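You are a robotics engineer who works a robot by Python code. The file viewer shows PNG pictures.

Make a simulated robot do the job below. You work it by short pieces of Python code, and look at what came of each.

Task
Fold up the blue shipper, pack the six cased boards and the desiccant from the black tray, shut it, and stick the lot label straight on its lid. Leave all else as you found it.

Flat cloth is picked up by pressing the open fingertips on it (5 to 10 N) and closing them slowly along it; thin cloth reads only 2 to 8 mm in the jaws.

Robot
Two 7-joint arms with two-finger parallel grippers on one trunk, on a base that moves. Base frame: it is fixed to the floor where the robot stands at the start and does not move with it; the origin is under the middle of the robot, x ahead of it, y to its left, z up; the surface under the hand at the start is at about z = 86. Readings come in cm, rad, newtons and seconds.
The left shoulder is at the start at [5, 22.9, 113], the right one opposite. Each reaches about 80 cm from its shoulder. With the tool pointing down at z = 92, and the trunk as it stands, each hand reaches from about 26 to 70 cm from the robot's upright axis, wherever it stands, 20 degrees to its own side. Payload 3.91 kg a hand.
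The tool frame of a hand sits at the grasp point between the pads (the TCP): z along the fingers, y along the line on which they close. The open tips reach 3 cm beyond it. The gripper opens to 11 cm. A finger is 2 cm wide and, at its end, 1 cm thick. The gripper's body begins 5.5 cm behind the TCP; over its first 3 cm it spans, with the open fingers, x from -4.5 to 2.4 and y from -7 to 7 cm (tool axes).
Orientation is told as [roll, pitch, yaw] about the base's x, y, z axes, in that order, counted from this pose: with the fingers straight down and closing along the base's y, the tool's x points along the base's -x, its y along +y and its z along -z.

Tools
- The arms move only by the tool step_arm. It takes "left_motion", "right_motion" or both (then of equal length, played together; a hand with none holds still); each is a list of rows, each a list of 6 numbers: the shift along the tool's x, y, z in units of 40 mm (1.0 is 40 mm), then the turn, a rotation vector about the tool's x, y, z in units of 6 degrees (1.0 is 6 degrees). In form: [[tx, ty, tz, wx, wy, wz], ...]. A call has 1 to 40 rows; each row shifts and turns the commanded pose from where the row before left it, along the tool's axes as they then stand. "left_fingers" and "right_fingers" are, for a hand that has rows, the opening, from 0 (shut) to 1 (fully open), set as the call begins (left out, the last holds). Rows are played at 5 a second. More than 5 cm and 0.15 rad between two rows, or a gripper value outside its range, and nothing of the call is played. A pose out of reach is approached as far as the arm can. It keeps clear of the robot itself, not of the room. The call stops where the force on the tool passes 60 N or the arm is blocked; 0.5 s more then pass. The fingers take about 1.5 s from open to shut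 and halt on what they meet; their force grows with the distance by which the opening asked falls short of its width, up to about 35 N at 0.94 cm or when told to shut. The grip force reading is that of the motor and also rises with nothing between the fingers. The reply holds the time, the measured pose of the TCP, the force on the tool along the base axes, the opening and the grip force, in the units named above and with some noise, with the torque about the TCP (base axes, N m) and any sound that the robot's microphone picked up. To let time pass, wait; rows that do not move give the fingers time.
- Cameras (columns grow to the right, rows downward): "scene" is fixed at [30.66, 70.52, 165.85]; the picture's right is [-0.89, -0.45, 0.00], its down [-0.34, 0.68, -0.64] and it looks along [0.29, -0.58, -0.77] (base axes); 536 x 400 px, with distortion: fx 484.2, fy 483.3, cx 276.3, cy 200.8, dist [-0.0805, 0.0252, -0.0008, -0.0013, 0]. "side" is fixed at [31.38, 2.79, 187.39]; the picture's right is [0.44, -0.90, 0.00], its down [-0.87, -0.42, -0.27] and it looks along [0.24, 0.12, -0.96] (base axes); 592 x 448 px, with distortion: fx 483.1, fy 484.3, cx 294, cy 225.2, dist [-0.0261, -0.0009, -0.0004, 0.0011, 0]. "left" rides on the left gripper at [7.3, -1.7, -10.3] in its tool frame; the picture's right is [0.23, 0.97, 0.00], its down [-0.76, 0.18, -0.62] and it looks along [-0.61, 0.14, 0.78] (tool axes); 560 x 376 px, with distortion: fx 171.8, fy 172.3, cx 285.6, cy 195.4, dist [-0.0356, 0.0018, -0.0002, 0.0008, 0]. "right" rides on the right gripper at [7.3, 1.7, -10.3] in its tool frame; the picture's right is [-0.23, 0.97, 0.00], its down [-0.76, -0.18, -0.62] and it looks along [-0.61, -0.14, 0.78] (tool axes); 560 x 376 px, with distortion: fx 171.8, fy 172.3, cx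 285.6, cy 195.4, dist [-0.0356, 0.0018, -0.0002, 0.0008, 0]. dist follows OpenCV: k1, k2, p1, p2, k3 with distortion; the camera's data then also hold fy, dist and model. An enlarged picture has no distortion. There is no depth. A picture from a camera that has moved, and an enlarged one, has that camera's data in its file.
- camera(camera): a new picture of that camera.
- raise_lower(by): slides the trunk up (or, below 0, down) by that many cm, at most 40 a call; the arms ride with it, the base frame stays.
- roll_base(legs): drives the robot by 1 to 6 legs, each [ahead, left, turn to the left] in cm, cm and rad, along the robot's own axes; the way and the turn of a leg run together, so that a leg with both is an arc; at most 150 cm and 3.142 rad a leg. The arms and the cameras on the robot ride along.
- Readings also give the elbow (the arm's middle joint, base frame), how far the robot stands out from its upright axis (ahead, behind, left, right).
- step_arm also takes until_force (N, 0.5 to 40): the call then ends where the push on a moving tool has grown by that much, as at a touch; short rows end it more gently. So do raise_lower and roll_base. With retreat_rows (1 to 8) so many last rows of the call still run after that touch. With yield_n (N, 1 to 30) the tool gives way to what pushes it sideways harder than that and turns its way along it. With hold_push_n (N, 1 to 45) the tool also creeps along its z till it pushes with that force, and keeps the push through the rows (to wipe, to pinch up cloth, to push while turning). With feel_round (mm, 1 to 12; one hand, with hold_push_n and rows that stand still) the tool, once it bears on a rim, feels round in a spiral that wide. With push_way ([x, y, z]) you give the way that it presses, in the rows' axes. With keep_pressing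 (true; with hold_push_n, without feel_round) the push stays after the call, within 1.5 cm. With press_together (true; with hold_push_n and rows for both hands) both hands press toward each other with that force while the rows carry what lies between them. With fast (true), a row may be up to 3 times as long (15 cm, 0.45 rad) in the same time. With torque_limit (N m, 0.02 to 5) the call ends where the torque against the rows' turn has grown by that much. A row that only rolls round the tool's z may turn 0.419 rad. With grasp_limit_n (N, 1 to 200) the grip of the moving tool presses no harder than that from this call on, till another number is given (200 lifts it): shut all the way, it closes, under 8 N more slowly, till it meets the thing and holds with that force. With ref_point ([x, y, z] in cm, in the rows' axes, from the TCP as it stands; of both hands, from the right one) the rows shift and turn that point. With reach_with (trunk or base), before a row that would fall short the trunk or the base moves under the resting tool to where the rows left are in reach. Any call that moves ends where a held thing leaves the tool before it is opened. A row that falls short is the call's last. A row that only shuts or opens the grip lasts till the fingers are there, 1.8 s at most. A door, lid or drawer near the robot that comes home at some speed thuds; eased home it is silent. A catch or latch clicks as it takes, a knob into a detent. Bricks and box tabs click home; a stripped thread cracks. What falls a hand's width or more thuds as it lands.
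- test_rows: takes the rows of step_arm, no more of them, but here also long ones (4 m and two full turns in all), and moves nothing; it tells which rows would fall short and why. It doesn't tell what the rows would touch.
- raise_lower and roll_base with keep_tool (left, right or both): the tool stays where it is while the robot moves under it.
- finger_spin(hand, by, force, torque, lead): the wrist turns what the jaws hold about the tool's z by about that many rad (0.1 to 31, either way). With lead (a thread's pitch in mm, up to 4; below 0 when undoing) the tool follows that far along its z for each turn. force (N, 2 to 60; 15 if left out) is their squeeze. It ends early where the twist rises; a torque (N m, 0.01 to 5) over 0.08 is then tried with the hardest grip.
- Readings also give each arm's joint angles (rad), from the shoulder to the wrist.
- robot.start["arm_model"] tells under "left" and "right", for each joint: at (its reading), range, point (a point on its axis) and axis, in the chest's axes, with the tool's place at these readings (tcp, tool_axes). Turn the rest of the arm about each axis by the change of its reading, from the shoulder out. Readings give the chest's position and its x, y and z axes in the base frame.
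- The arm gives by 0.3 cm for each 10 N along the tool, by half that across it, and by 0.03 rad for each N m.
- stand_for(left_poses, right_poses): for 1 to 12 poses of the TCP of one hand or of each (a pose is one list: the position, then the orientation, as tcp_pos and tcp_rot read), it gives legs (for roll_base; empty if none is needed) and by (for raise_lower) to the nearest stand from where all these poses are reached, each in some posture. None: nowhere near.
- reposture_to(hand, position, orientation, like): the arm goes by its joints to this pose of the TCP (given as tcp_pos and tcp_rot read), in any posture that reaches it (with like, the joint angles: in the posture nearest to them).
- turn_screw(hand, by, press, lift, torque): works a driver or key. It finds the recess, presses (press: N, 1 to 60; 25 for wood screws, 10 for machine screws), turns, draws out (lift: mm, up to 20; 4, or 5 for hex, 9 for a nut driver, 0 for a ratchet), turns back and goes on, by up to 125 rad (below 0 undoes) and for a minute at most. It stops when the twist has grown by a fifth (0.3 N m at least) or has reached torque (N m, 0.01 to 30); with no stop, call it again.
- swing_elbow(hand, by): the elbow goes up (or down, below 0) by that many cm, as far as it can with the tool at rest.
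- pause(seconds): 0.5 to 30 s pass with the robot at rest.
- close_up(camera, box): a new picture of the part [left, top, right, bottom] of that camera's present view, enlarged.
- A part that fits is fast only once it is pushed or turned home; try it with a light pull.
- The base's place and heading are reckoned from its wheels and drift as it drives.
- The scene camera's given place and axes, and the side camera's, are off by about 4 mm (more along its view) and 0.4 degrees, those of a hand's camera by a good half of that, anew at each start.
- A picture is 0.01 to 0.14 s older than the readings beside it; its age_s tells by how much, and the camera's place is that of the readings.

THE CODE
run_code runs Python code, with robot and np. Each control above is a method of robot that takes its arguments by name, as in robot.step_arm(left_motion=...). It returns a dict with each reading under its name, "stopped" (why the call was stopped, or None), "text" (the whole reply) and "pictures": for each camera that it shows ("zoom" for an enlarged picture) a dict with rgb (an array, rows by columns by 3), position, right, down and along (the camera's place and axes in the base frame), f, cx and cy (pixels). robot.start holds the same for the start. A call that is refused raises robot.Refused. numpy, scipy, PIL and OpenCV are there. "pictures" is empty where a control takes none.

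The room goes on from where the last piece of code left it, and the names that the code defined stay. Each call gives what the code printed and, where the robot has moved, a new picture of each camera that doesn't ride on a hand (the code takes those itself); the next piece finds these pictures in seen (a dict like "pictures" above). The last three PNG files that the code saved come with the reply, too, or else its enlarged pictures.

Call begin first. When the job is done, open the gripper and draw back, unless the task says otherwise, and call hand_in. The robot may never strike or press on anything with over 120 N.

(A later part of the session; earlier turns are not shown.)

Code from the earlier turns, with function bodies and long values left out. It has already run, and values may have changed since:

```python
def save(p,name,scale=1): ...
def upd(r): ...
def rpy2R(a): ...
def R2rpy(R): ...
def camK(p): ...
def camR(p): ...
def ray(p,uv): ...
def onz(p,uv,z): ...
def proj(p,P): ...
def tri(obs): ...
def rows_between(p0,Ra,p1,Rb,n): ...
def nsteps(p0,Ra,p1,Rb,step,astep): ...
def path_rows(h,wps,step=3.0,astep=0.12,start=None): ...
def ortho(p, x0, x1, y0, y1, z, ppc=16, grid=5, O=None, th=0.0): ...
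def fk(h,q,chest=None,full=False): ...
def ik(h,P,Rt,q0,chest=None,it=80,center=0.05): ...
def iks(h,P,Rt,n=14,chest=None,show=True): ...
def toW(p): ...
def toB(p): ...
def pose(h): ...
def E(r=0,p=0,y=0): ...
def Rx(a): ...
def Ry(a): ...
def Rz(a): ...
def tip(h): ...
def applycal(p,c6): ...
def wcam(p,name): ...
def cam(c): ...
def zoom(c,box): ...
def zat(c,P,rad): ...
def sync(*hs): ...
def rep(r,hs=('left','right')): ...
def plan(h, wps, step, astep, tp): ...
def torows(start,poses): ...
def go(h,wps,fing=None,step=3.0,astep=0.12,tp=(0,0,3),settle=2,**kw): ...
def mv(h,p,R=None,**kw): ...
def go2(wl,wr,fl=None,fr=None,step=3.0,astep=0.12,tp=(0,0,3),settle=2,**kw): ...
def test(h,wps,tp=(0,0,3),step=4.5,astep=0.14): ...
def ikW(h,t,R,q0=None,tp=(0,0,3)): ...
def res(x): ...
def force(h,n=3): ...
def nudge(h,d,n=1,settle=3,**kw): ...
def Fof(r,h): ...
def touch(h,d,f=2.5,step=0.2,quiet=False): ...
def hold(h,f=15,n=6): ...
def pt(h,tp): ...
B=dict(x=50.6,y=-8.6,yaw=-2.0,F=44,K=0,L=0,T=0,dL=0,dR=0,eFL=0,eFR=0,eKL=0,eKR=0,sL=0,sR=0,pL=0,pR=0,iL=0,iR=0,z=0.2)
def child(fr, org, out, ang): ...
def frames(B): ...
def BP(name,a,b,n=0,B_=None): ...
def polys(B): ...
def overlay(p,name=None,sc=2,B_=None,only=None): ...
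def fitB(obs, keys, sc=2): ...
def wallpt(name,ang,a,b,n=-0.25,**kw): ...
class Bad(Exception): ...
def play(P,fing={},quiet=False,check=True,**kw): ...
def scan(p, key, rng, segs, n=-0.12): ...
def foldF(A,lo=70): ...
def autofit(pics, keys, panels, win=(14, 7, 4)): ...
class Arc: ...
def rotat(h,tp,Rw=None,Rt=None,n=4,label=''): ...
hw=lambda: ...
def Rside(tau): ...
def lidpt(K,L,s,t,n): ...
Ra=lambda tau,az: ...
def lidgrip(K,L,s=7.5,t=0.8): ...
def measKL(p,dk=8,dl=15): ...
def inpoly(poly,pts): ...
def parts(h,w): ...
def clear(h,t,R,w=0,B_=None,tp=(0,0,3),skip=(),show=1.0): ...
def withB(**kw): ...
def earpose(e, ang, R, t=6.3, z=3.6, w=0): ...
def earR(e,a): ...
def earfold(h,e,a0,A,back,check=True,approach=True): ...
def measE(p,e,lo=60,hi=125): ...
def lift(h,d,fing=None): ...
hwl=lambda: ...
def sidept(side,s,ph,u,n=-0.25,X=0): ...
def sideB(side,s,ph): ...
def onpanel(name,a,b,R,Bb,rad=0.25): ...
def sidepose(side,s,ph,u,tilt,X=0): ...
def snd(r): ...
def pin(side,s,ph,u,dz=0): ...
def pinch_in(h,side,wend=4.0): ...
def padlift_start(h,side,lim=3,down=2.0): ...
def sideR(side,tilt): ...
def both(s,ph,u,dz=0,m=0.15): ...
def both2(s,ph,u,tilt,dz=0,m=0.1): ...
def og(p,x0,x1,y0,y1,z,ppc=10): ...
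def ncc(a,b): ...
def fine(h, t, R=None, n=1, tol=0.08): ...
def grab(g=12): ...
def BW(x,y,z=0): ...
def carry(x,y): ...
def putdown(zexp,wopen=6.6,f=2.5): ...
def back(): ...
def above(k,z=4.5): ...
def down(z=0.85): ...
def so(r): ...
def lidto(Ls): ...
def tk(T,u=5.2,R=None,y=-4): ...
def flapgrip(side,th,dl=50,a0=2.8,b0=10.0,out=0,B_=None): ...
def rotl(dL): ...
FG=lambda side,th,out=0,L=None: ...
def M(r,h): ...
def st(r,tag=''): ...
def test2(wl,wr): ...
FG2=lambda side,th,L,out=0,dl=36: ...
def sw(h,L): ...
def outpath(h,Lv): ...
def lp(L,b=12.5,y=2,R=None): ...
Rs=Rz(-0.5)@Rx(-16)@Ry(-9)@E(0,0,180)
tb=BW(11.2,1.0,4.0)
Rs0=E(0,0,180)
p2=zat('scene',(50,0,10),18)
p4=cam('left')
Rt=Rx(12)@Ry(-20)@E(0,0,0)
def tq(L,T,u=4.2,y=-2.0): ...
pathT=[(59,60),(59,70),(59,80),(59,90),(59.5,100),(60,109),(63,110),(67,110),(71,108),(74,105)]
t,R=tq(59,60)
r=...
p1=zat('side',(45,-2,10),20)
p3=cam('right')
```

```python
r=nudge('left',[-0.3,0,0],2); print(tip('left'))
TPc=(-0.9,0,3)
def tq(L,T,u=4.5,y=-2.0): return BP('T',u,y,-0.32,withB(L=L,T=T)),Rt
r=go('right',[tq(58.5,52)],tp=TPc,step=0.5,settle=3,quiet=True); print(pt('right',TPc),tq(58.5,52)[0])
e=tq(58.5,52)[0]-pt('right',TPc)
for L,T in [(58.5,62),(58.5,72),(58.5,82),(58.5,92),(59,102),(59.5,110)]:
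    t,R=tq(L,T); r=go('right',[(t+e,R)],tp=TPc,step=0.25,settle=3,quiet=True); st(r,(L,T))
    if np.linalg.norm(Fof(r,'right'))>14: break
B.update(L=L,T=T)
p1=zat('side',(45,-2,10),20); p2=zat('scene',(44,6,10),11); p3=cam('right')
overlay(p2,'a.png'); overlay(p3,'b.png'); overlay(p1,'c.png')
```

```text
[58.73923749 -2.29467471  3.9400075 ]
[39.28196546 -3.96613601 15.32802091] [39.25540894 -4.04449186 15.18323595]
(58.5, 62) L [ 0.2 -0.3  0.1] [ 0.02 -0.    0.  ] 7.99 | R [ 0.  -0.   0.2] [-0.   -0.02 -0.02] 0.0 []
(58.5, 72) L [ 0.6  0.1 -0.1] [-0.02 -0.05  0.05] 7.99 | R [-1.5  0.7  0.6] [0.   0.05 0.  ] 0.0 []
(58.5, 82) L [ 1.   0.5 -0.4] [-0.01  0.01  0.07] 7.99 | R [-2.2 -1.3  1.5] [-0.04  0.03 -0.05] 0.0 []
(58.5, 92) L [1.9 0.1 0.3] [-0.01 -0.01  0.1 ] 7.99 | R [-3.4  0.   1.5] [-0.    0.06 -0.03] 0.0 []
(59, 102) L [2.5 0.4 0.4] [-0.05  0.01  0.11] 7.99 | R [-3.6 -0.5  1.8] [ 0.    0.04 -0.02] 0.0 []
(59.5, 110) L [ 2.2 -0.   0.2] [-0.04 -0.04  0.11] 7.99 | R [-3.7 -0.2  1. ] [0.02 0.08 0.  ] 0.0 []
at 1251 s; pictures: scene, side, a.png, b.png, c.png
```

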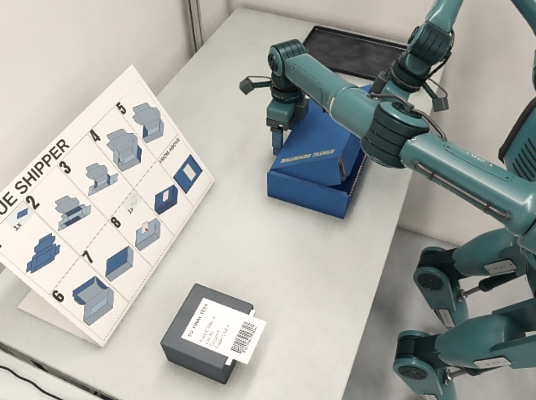

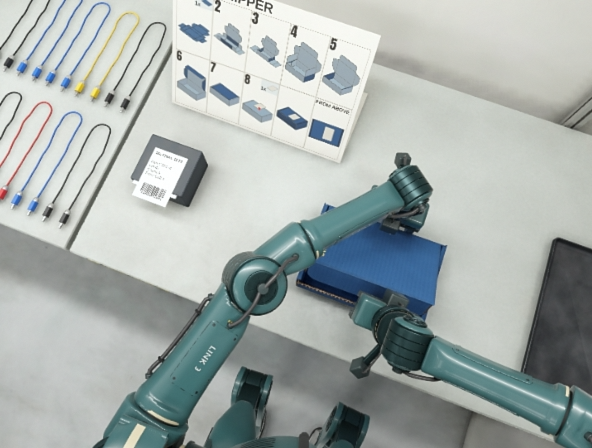

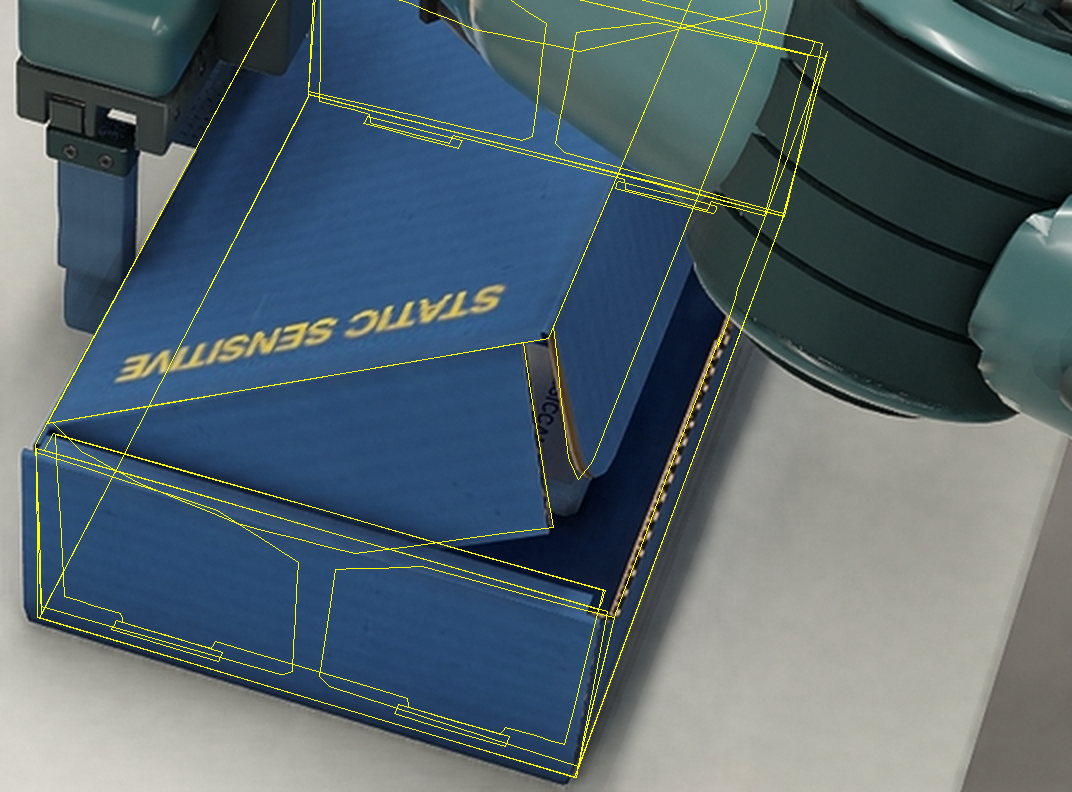

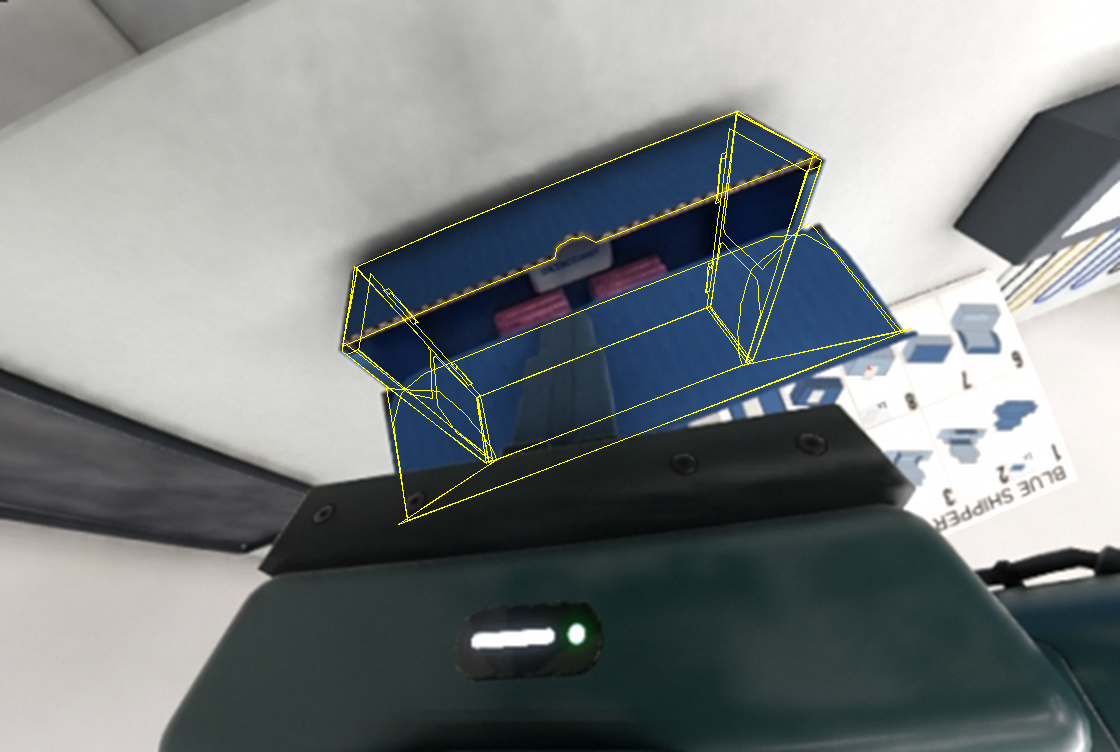

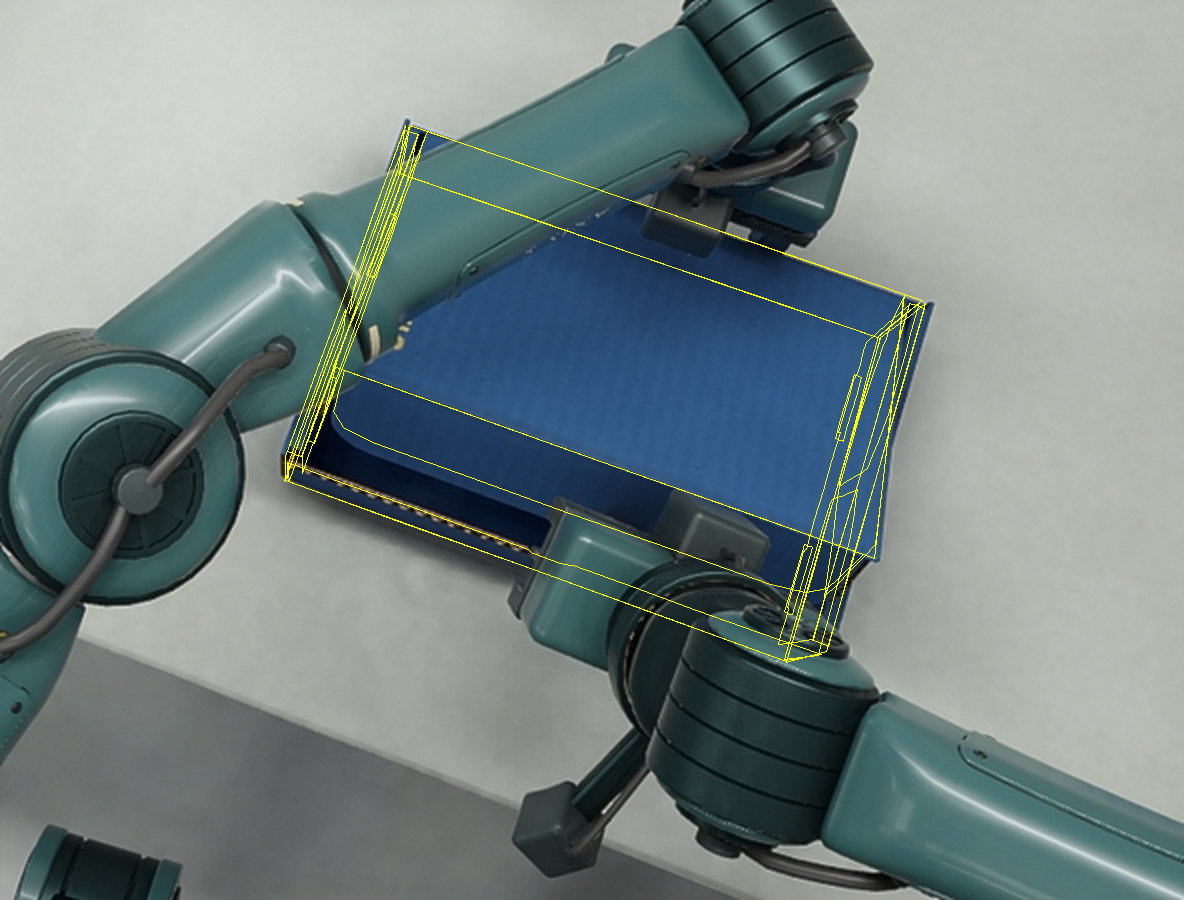

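```python
for L,T in [(62.5,111),(65.5,111),(68,111),(70.5,110)]:
    t,R=tq(L,T); r=go('right',[(t+e,R)],tp=TPc,step=0.25,settle=3,quiet=True); st(r,(L,T))
    if np.linalg.norm(Fof(r,'right'))>9: break
B.update(L=L,T=106)
p1=zat('side',(45,-2,10),20); p2=zat('scene',(44,6,10),11); p3=cam('right')
overlay(p2,'a.png'); overlay(p3,'b.png'); save(p1,'c.png',2)
```

```text
(62.5, 111) L [ 2.  -0.4  0.5] [0.   0.01 0.09] 7.99 | R [-2.9 -0.1  0.6] [-0.    0.06 -0.02] 0.0 []
(65.5, 111) L [2.  0.1 0.5] [0.01 0.02 0.11] 7.99 | R [-2.1 -0.1  0.8] [0.   0.05 0.02] 0.0 []
(68, 111) L [ 1.8 -0.1  0.1] [-0.02 -0.01  0.07] 7.99 | R [-1.5 -0.2  0.6] [-0.01  0.03  0.03] 0.0 []
(70.5, 110) L [ 1.5 -0.1  0.8] [ 0.02 -0.    0.06] 7.99 | R [-1.3 -0.2  0.2] [-0.   -0.02 -0.01] 0.0 []
at 1257 s; pictures: scene, side, a.png, b.png, c.png
```

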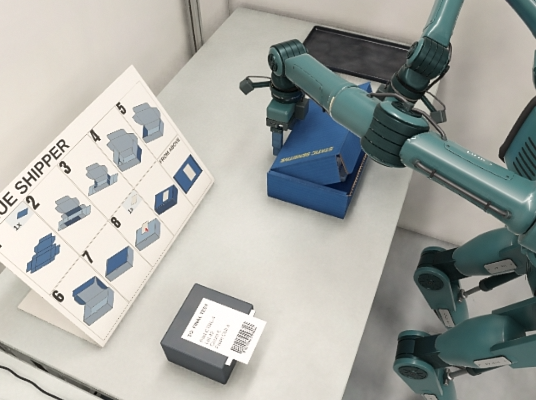

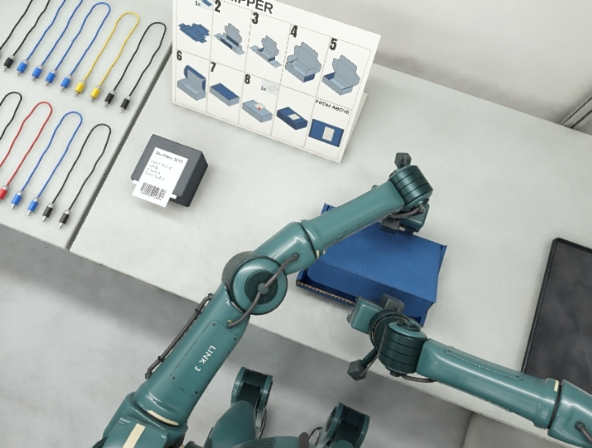

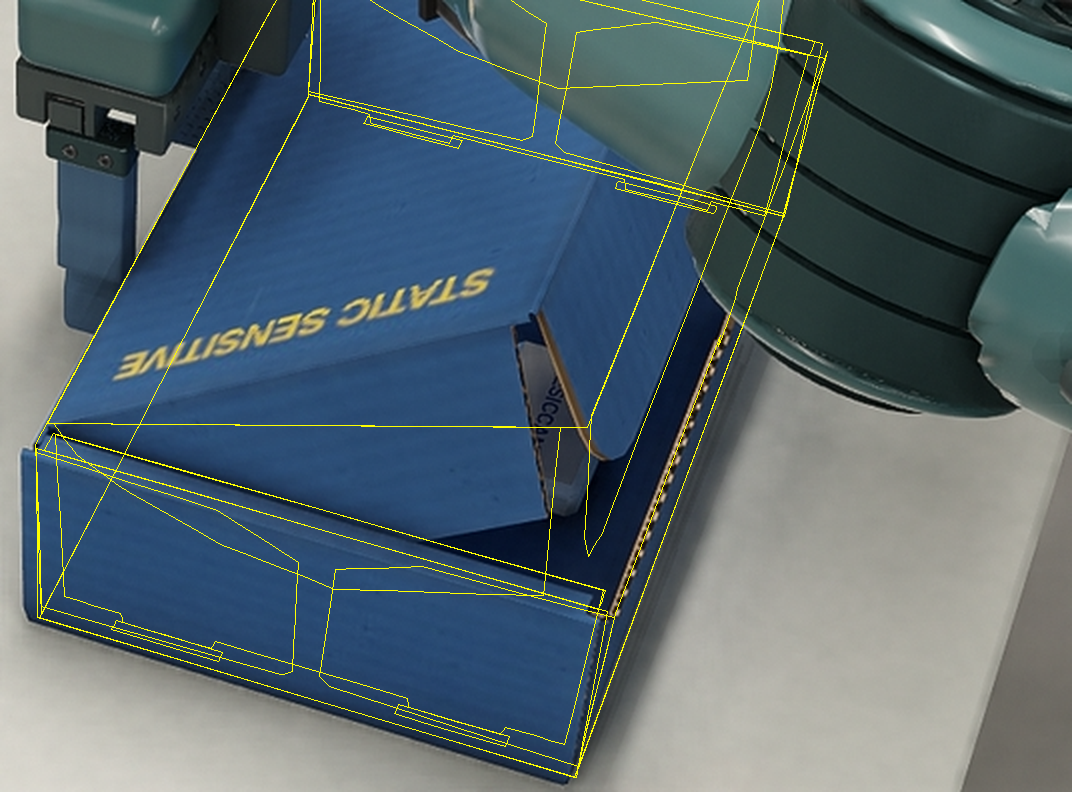

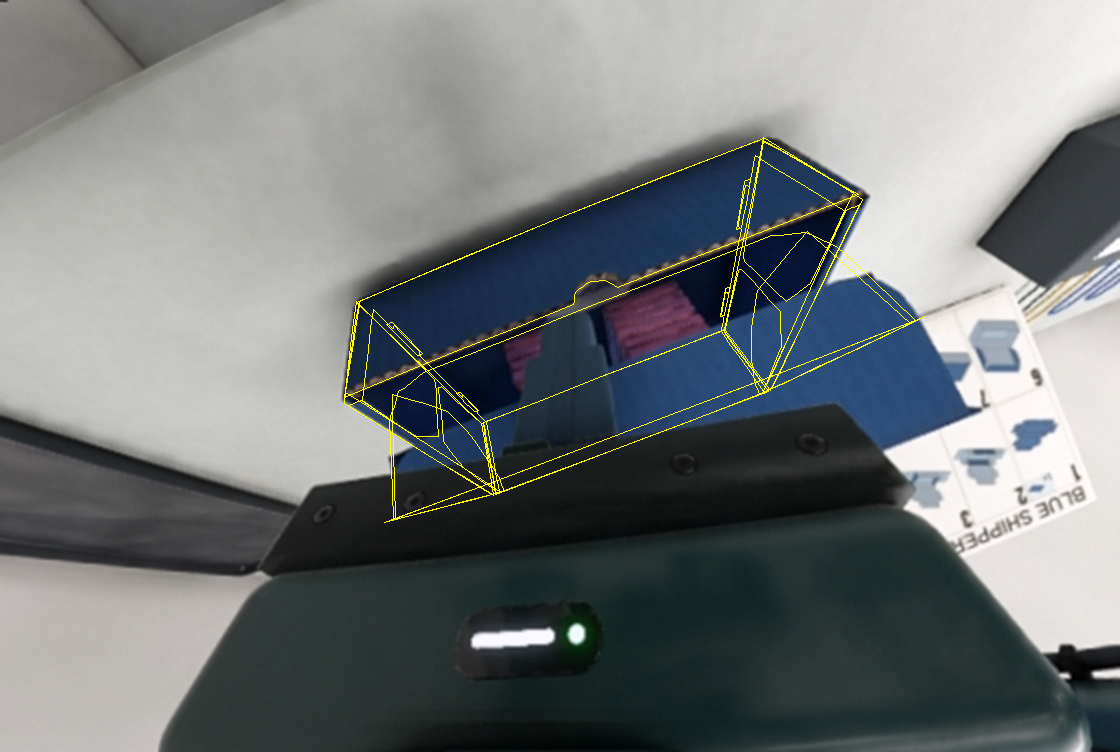

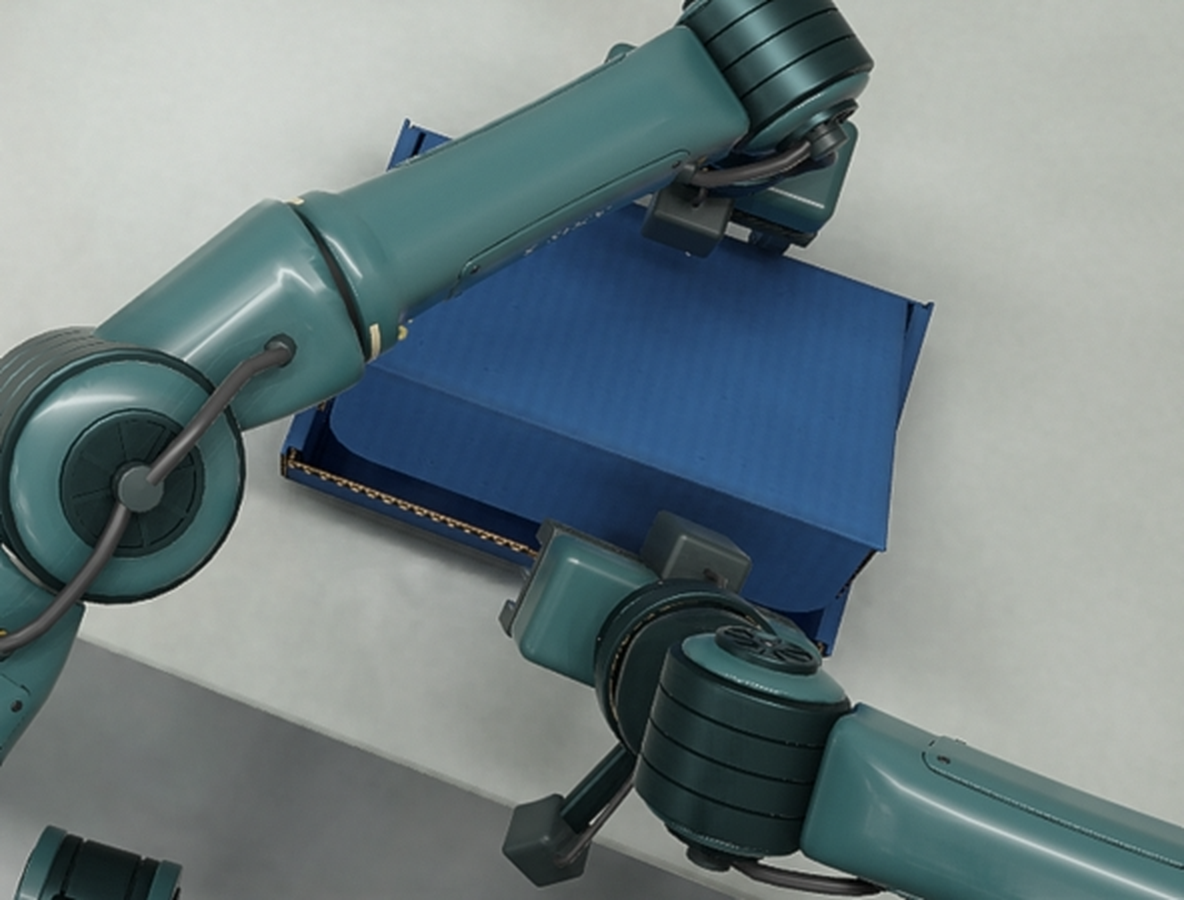

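```python
B.update(L=57,T=97)
print(pt('right',TPc),BP('F',7.3,-2,0))
fw=BP('F',7.3,-2,0); goal=np.array([fw[0]+0.75,pt('right',TPc)[1],8.35])
r=nudge('right',goal-pt('right',TPc),5); st(r); print(pt('right',TPc))
r=nudge('left',[0.8,0,0],2); t=tip('left')
Rv=Rx(-14)@E(0,0,180)
def lp(L,b=10.5,y=1.0): return onpanel('L',b,y,Rv,withB(L=L)),Rv
r=go('left',[(t+[0,0,9],Rx(-5)@Rs0),(t+[-3,1.5,13],Rv)],settle=1,quiet=True)
r=go('left',[(lp(57)[0]+[0.8,0,1.5],Rv)],fing=0,settle=7); st(r)
p1=zat('side',(45,-2,10),20); p2=zat('scene',(46,6,10),13); p3=cam('right'); p4=cam('left')
autofit([p1,p2,p3,p4],['x','y','yaw','L'],['L','F'],win=(10,7,4))
overlay(p2,'a.png'); overlay(p3,'b.png'); overlay(p1,'c.png')
```

```text
[41.75966291 -3.991052    8.8286523 ] [40.3095756  -4.03198017  7.49555304]
 L [ 1.1 -0.4  0.4] [-0.03 -0.02  0.07] 8.0 | R [-0.4  0.5  0.3] [ 0.01 -0.04  0.03] 0.0 []
[41.07876429 -3.97163388  8.5186523 ]
left tip [50.18 -0.9  15.66] rpy [ 14.3   0.1 179.8] F [-0.  0. -0.] M [-0.   -0.02 -0.03] w 0.0 g 21.6 elb [33. 29. 39.]
 L [-0.  0. -0.] [-0.   -0.02 -0.03] 0.0 | R [-0.9 -0.2  0.6] [0.02 0.02 0.02] 0.0 []
{'x': 49.04, 'y': -1.81, 'yaw': 0.42, 'L': 55.69} n 198 med px 0.89
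at 1263 s; pictures: scene, side, a.png, b.png, c.png
```

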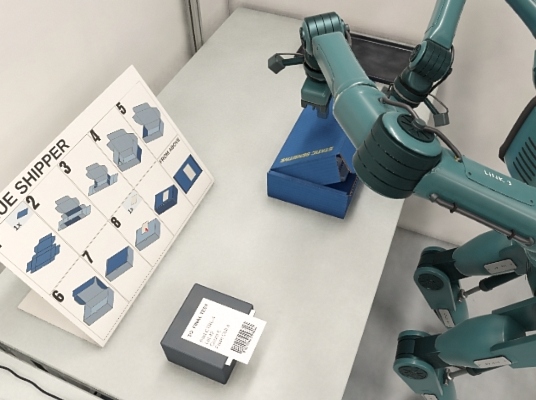

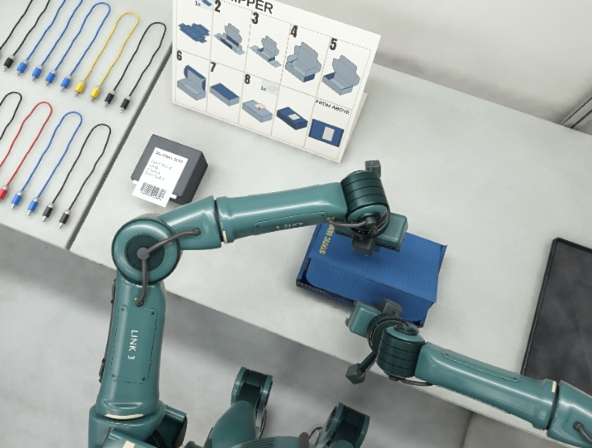

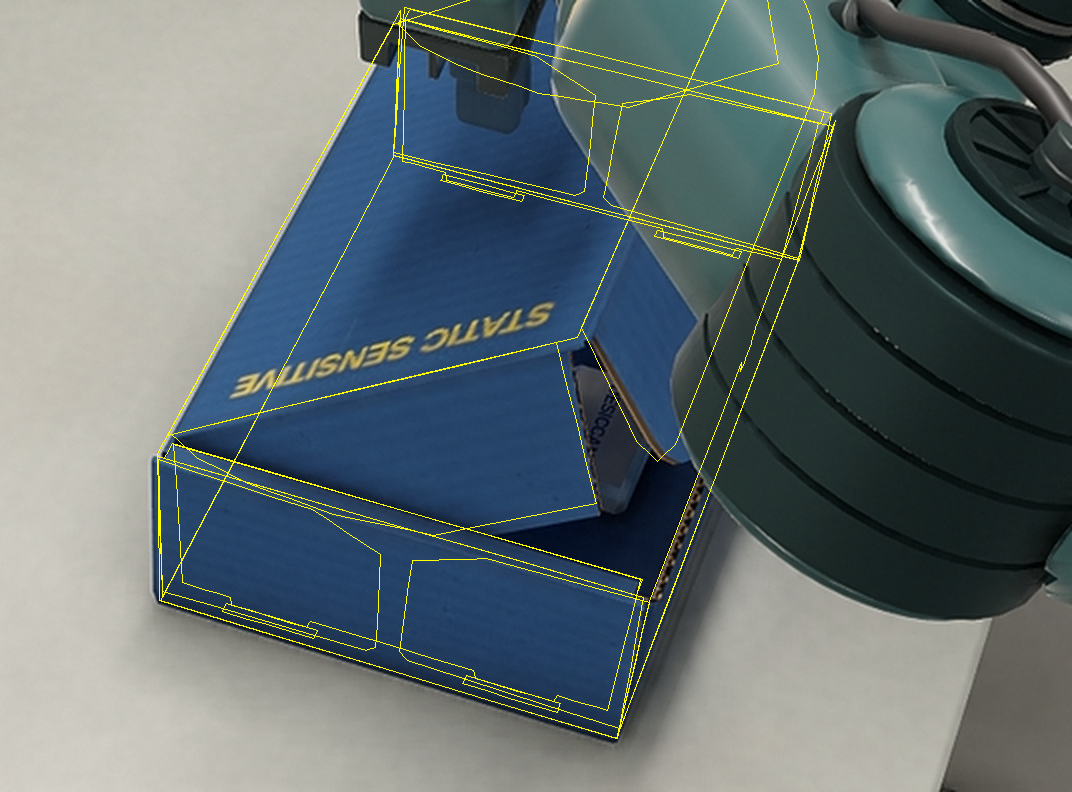

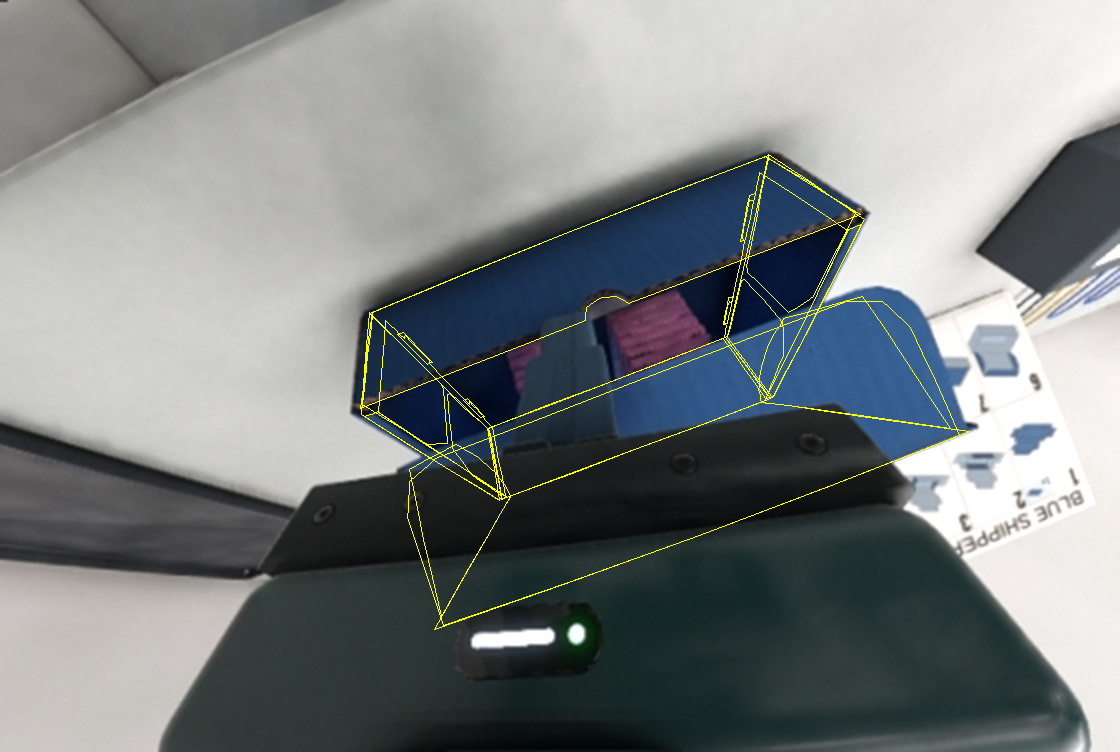

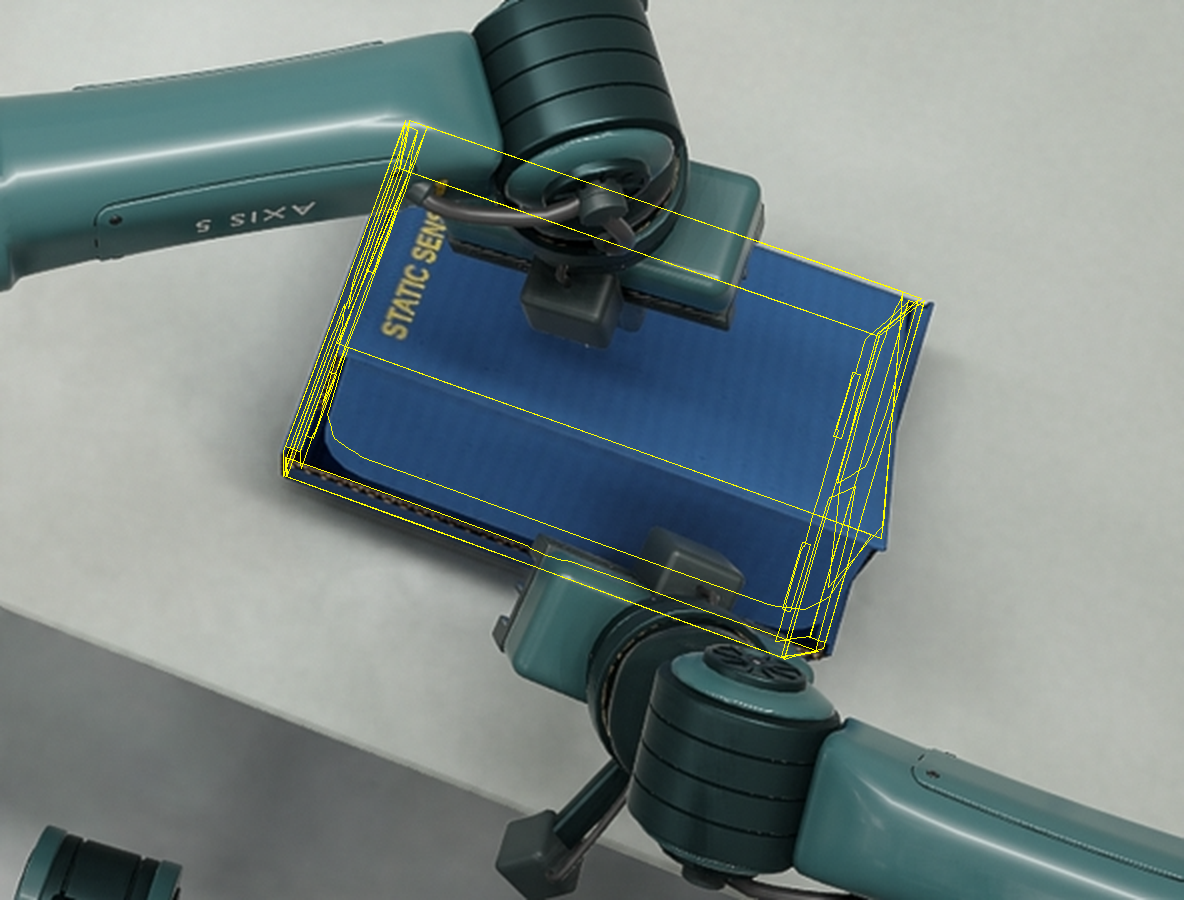

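```python
B.update(x=48.9,y=-1.95,yaw=0.6,L=57.5,T=91)
for L in (57,60,63,65,67):
    r=go('left',[lp(L)],step=0.2,settle=3,quiet=True); st(r,L)
    if max(np.linalg.norm(Fof(r,h)) for h in('left','right'))>12: break
B.update(L=L-1,T=102)
p1=zat('side',(45,-2,10),20); p2=zat('scene',(44,6,10),11); p3=cam('right')
overlay(p2,'a.png'); overlay(p3,'b.png'); overlay(p1,'c.png')
```

```text
57 L [-0.5 -0.1 -0.2] [-0.03  0.01 -0.01] 0.0 | R [-0.7 -0.4  0.6] [-0.02  0.    0.02] 0.0 []
60 L [ 3.7 -0.5  2.2] [ 0.   -0.08 -0.01] 0.0 | R [-1.7 -0.1 -1.5] [ 0.05 -0.01  0.05] 0.0 []
63 L [ 5.6 -0.6  8.5] [-0.01 -0.11  0.02] 0.0 | R [-4.1  0.1 -4.9] [-0.02  0.05  0.  ] 0.0 []
65 L [ 8.1 -0.4 11.5] [-0.05 -0.13 -0.01] 0.0 | R [-5.9 -0.4 -7.5] [-0.01  0.06 -0.01] 0.0 []
at 1269 s; pictures: scene, side, a.png, b.png, c.png
```

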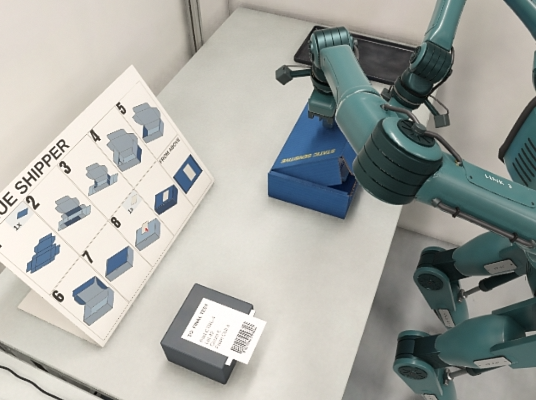

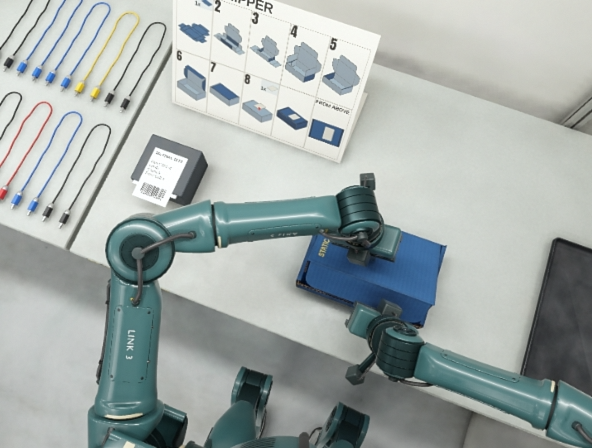

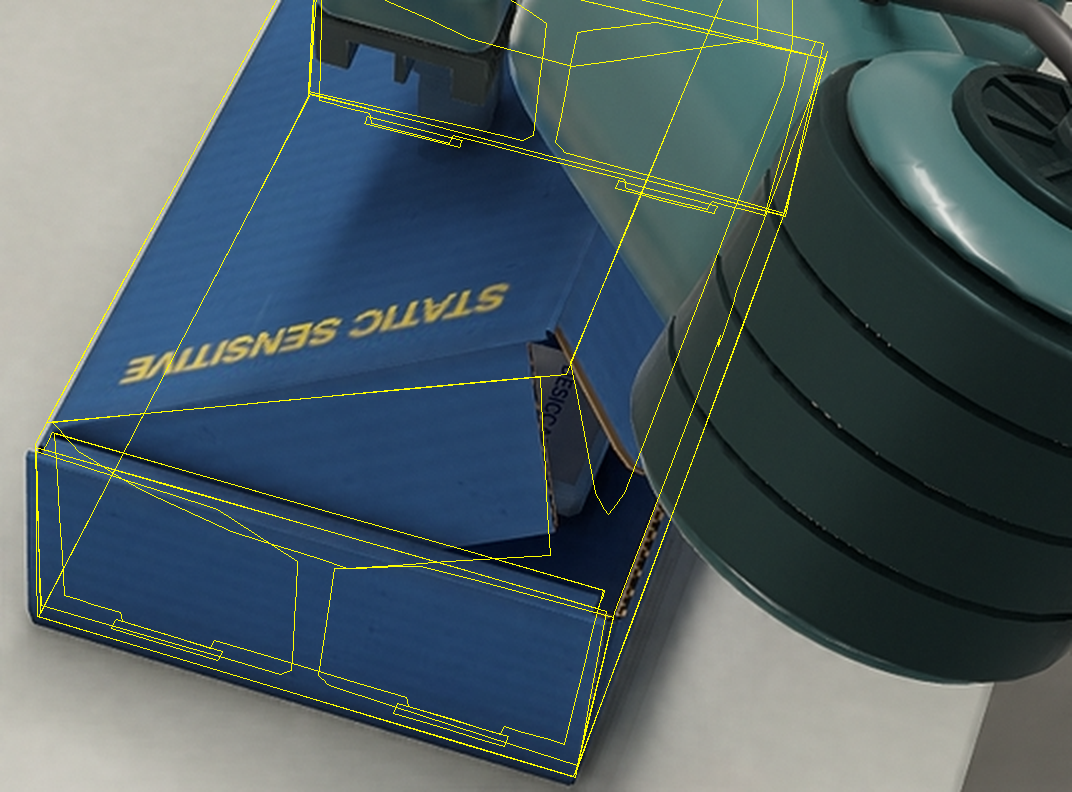

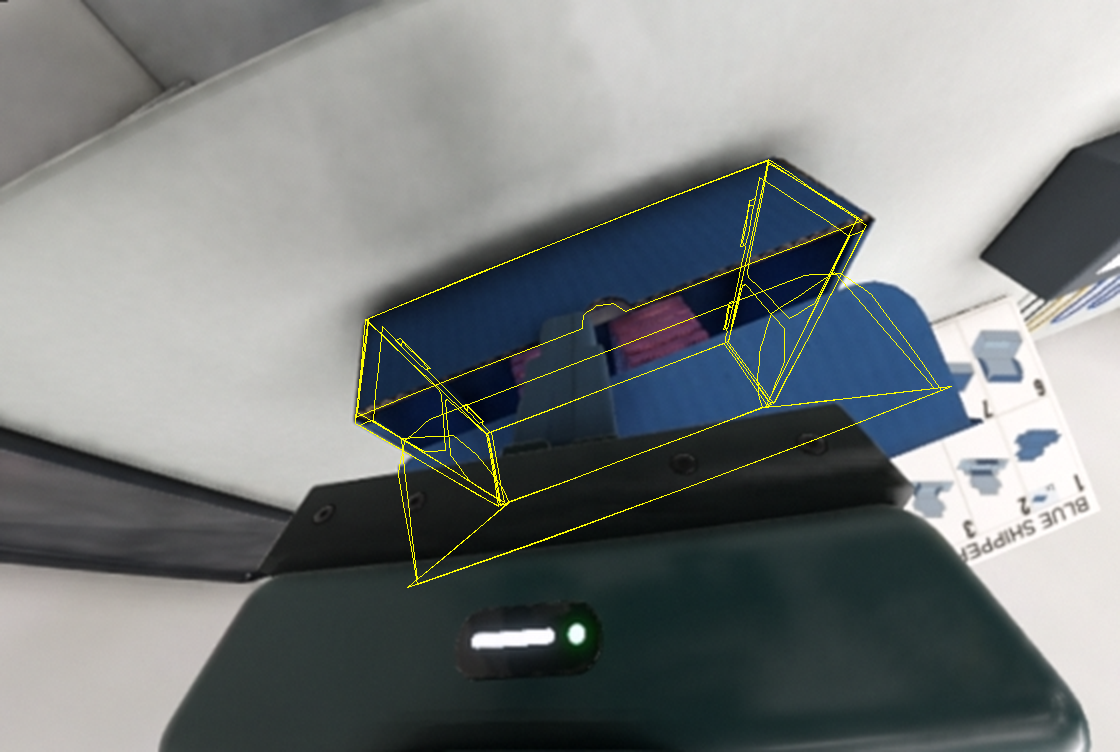

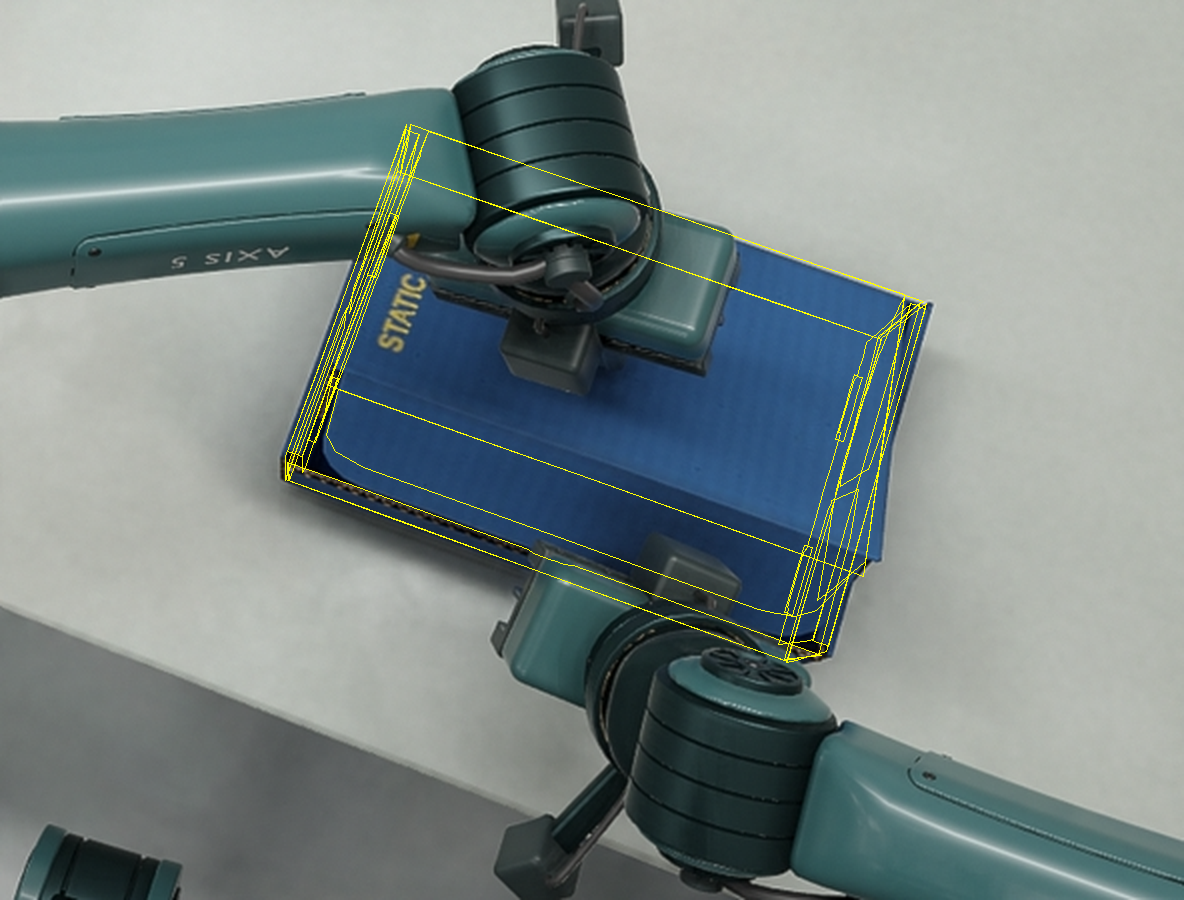

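```python
r=go('left',[lp(60)],step=0.3,settle=3,quiet=True); st(r,'eased')
c=pt('right',TPc)
r=go('right',[(c+[-1.0,0,0.6],Rt),(c+[-2.6,0,1.8],Rt),(tq(59,66)[0]+[-0.5,0,0],Rt)],tp=TPc,step=0.5,settle=3,quiet=True); st(r,'out')
e=tq(59,66)[0]+[-0.5,0,0]-pt('right',TPc); print(e)
for L,T in [(59,76),(59,88),(59,100),(59.5,111)]:
    t,R=tq(L,T); r=go('right',[(t+e,R)],tp=TPc,step=0.25,settle=3,quiet=True); st(r,(L,T))
B.update(L=59.5,T=107)
p1=zat('side',(45,-2,10),20); p2=zat('scene',(44,6,10),11); p3=cam('right')
overlay(p2,'a.png'); overlay(p3,'b.png'); overlay(p1,'c.png')
```

```text
eased L [0.5 0.7 3.2] [0.04 0.06 0.01] 0.0 | R [-2.3 -1.3 -1.3] [-0.03  0.01  0.01] 0.0 []
out L [ 0.2 -0.4  1.7] [-0.02  0.   -0.03] 0.0 | R [-0.   0.2 -0.4] [-0.   -0.01 -0.01] 0.0 []
[-0.16411185 -0.11353301 -0.24028838]
(59, 76) L [ 0.  -0.1  1.7] [0.   0.   0.01] 0.0 | R [-0.2 -0.1  0.1] [-0.    0.06 -0.02] 0.0 []
(59, 88) L [ 0.4 -0.2 -0.2] [ 0.02 -0.03  0.  ] 0.0 | R [-0.8  0.7  0.8] [0.04 0.01 0.04] 0.0 []
(59, 100) L [0.1 0.1 0.1] [0.01 0.04 0.01] 0.0 | R [-1.9 -0.4  0.7] [ 0.03  0.04 -0.02] 0.0 []
(59.5, 111) L [ 0.4 -0.2  0.5] [-0.04  0.    0.  ] 0.0 | R [-2.2 -0.4  0.8] [0.02 0.04 0.02] 0.0 []
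at 1281 s; pictures: scene, side, a.png, b.png, c.png
```

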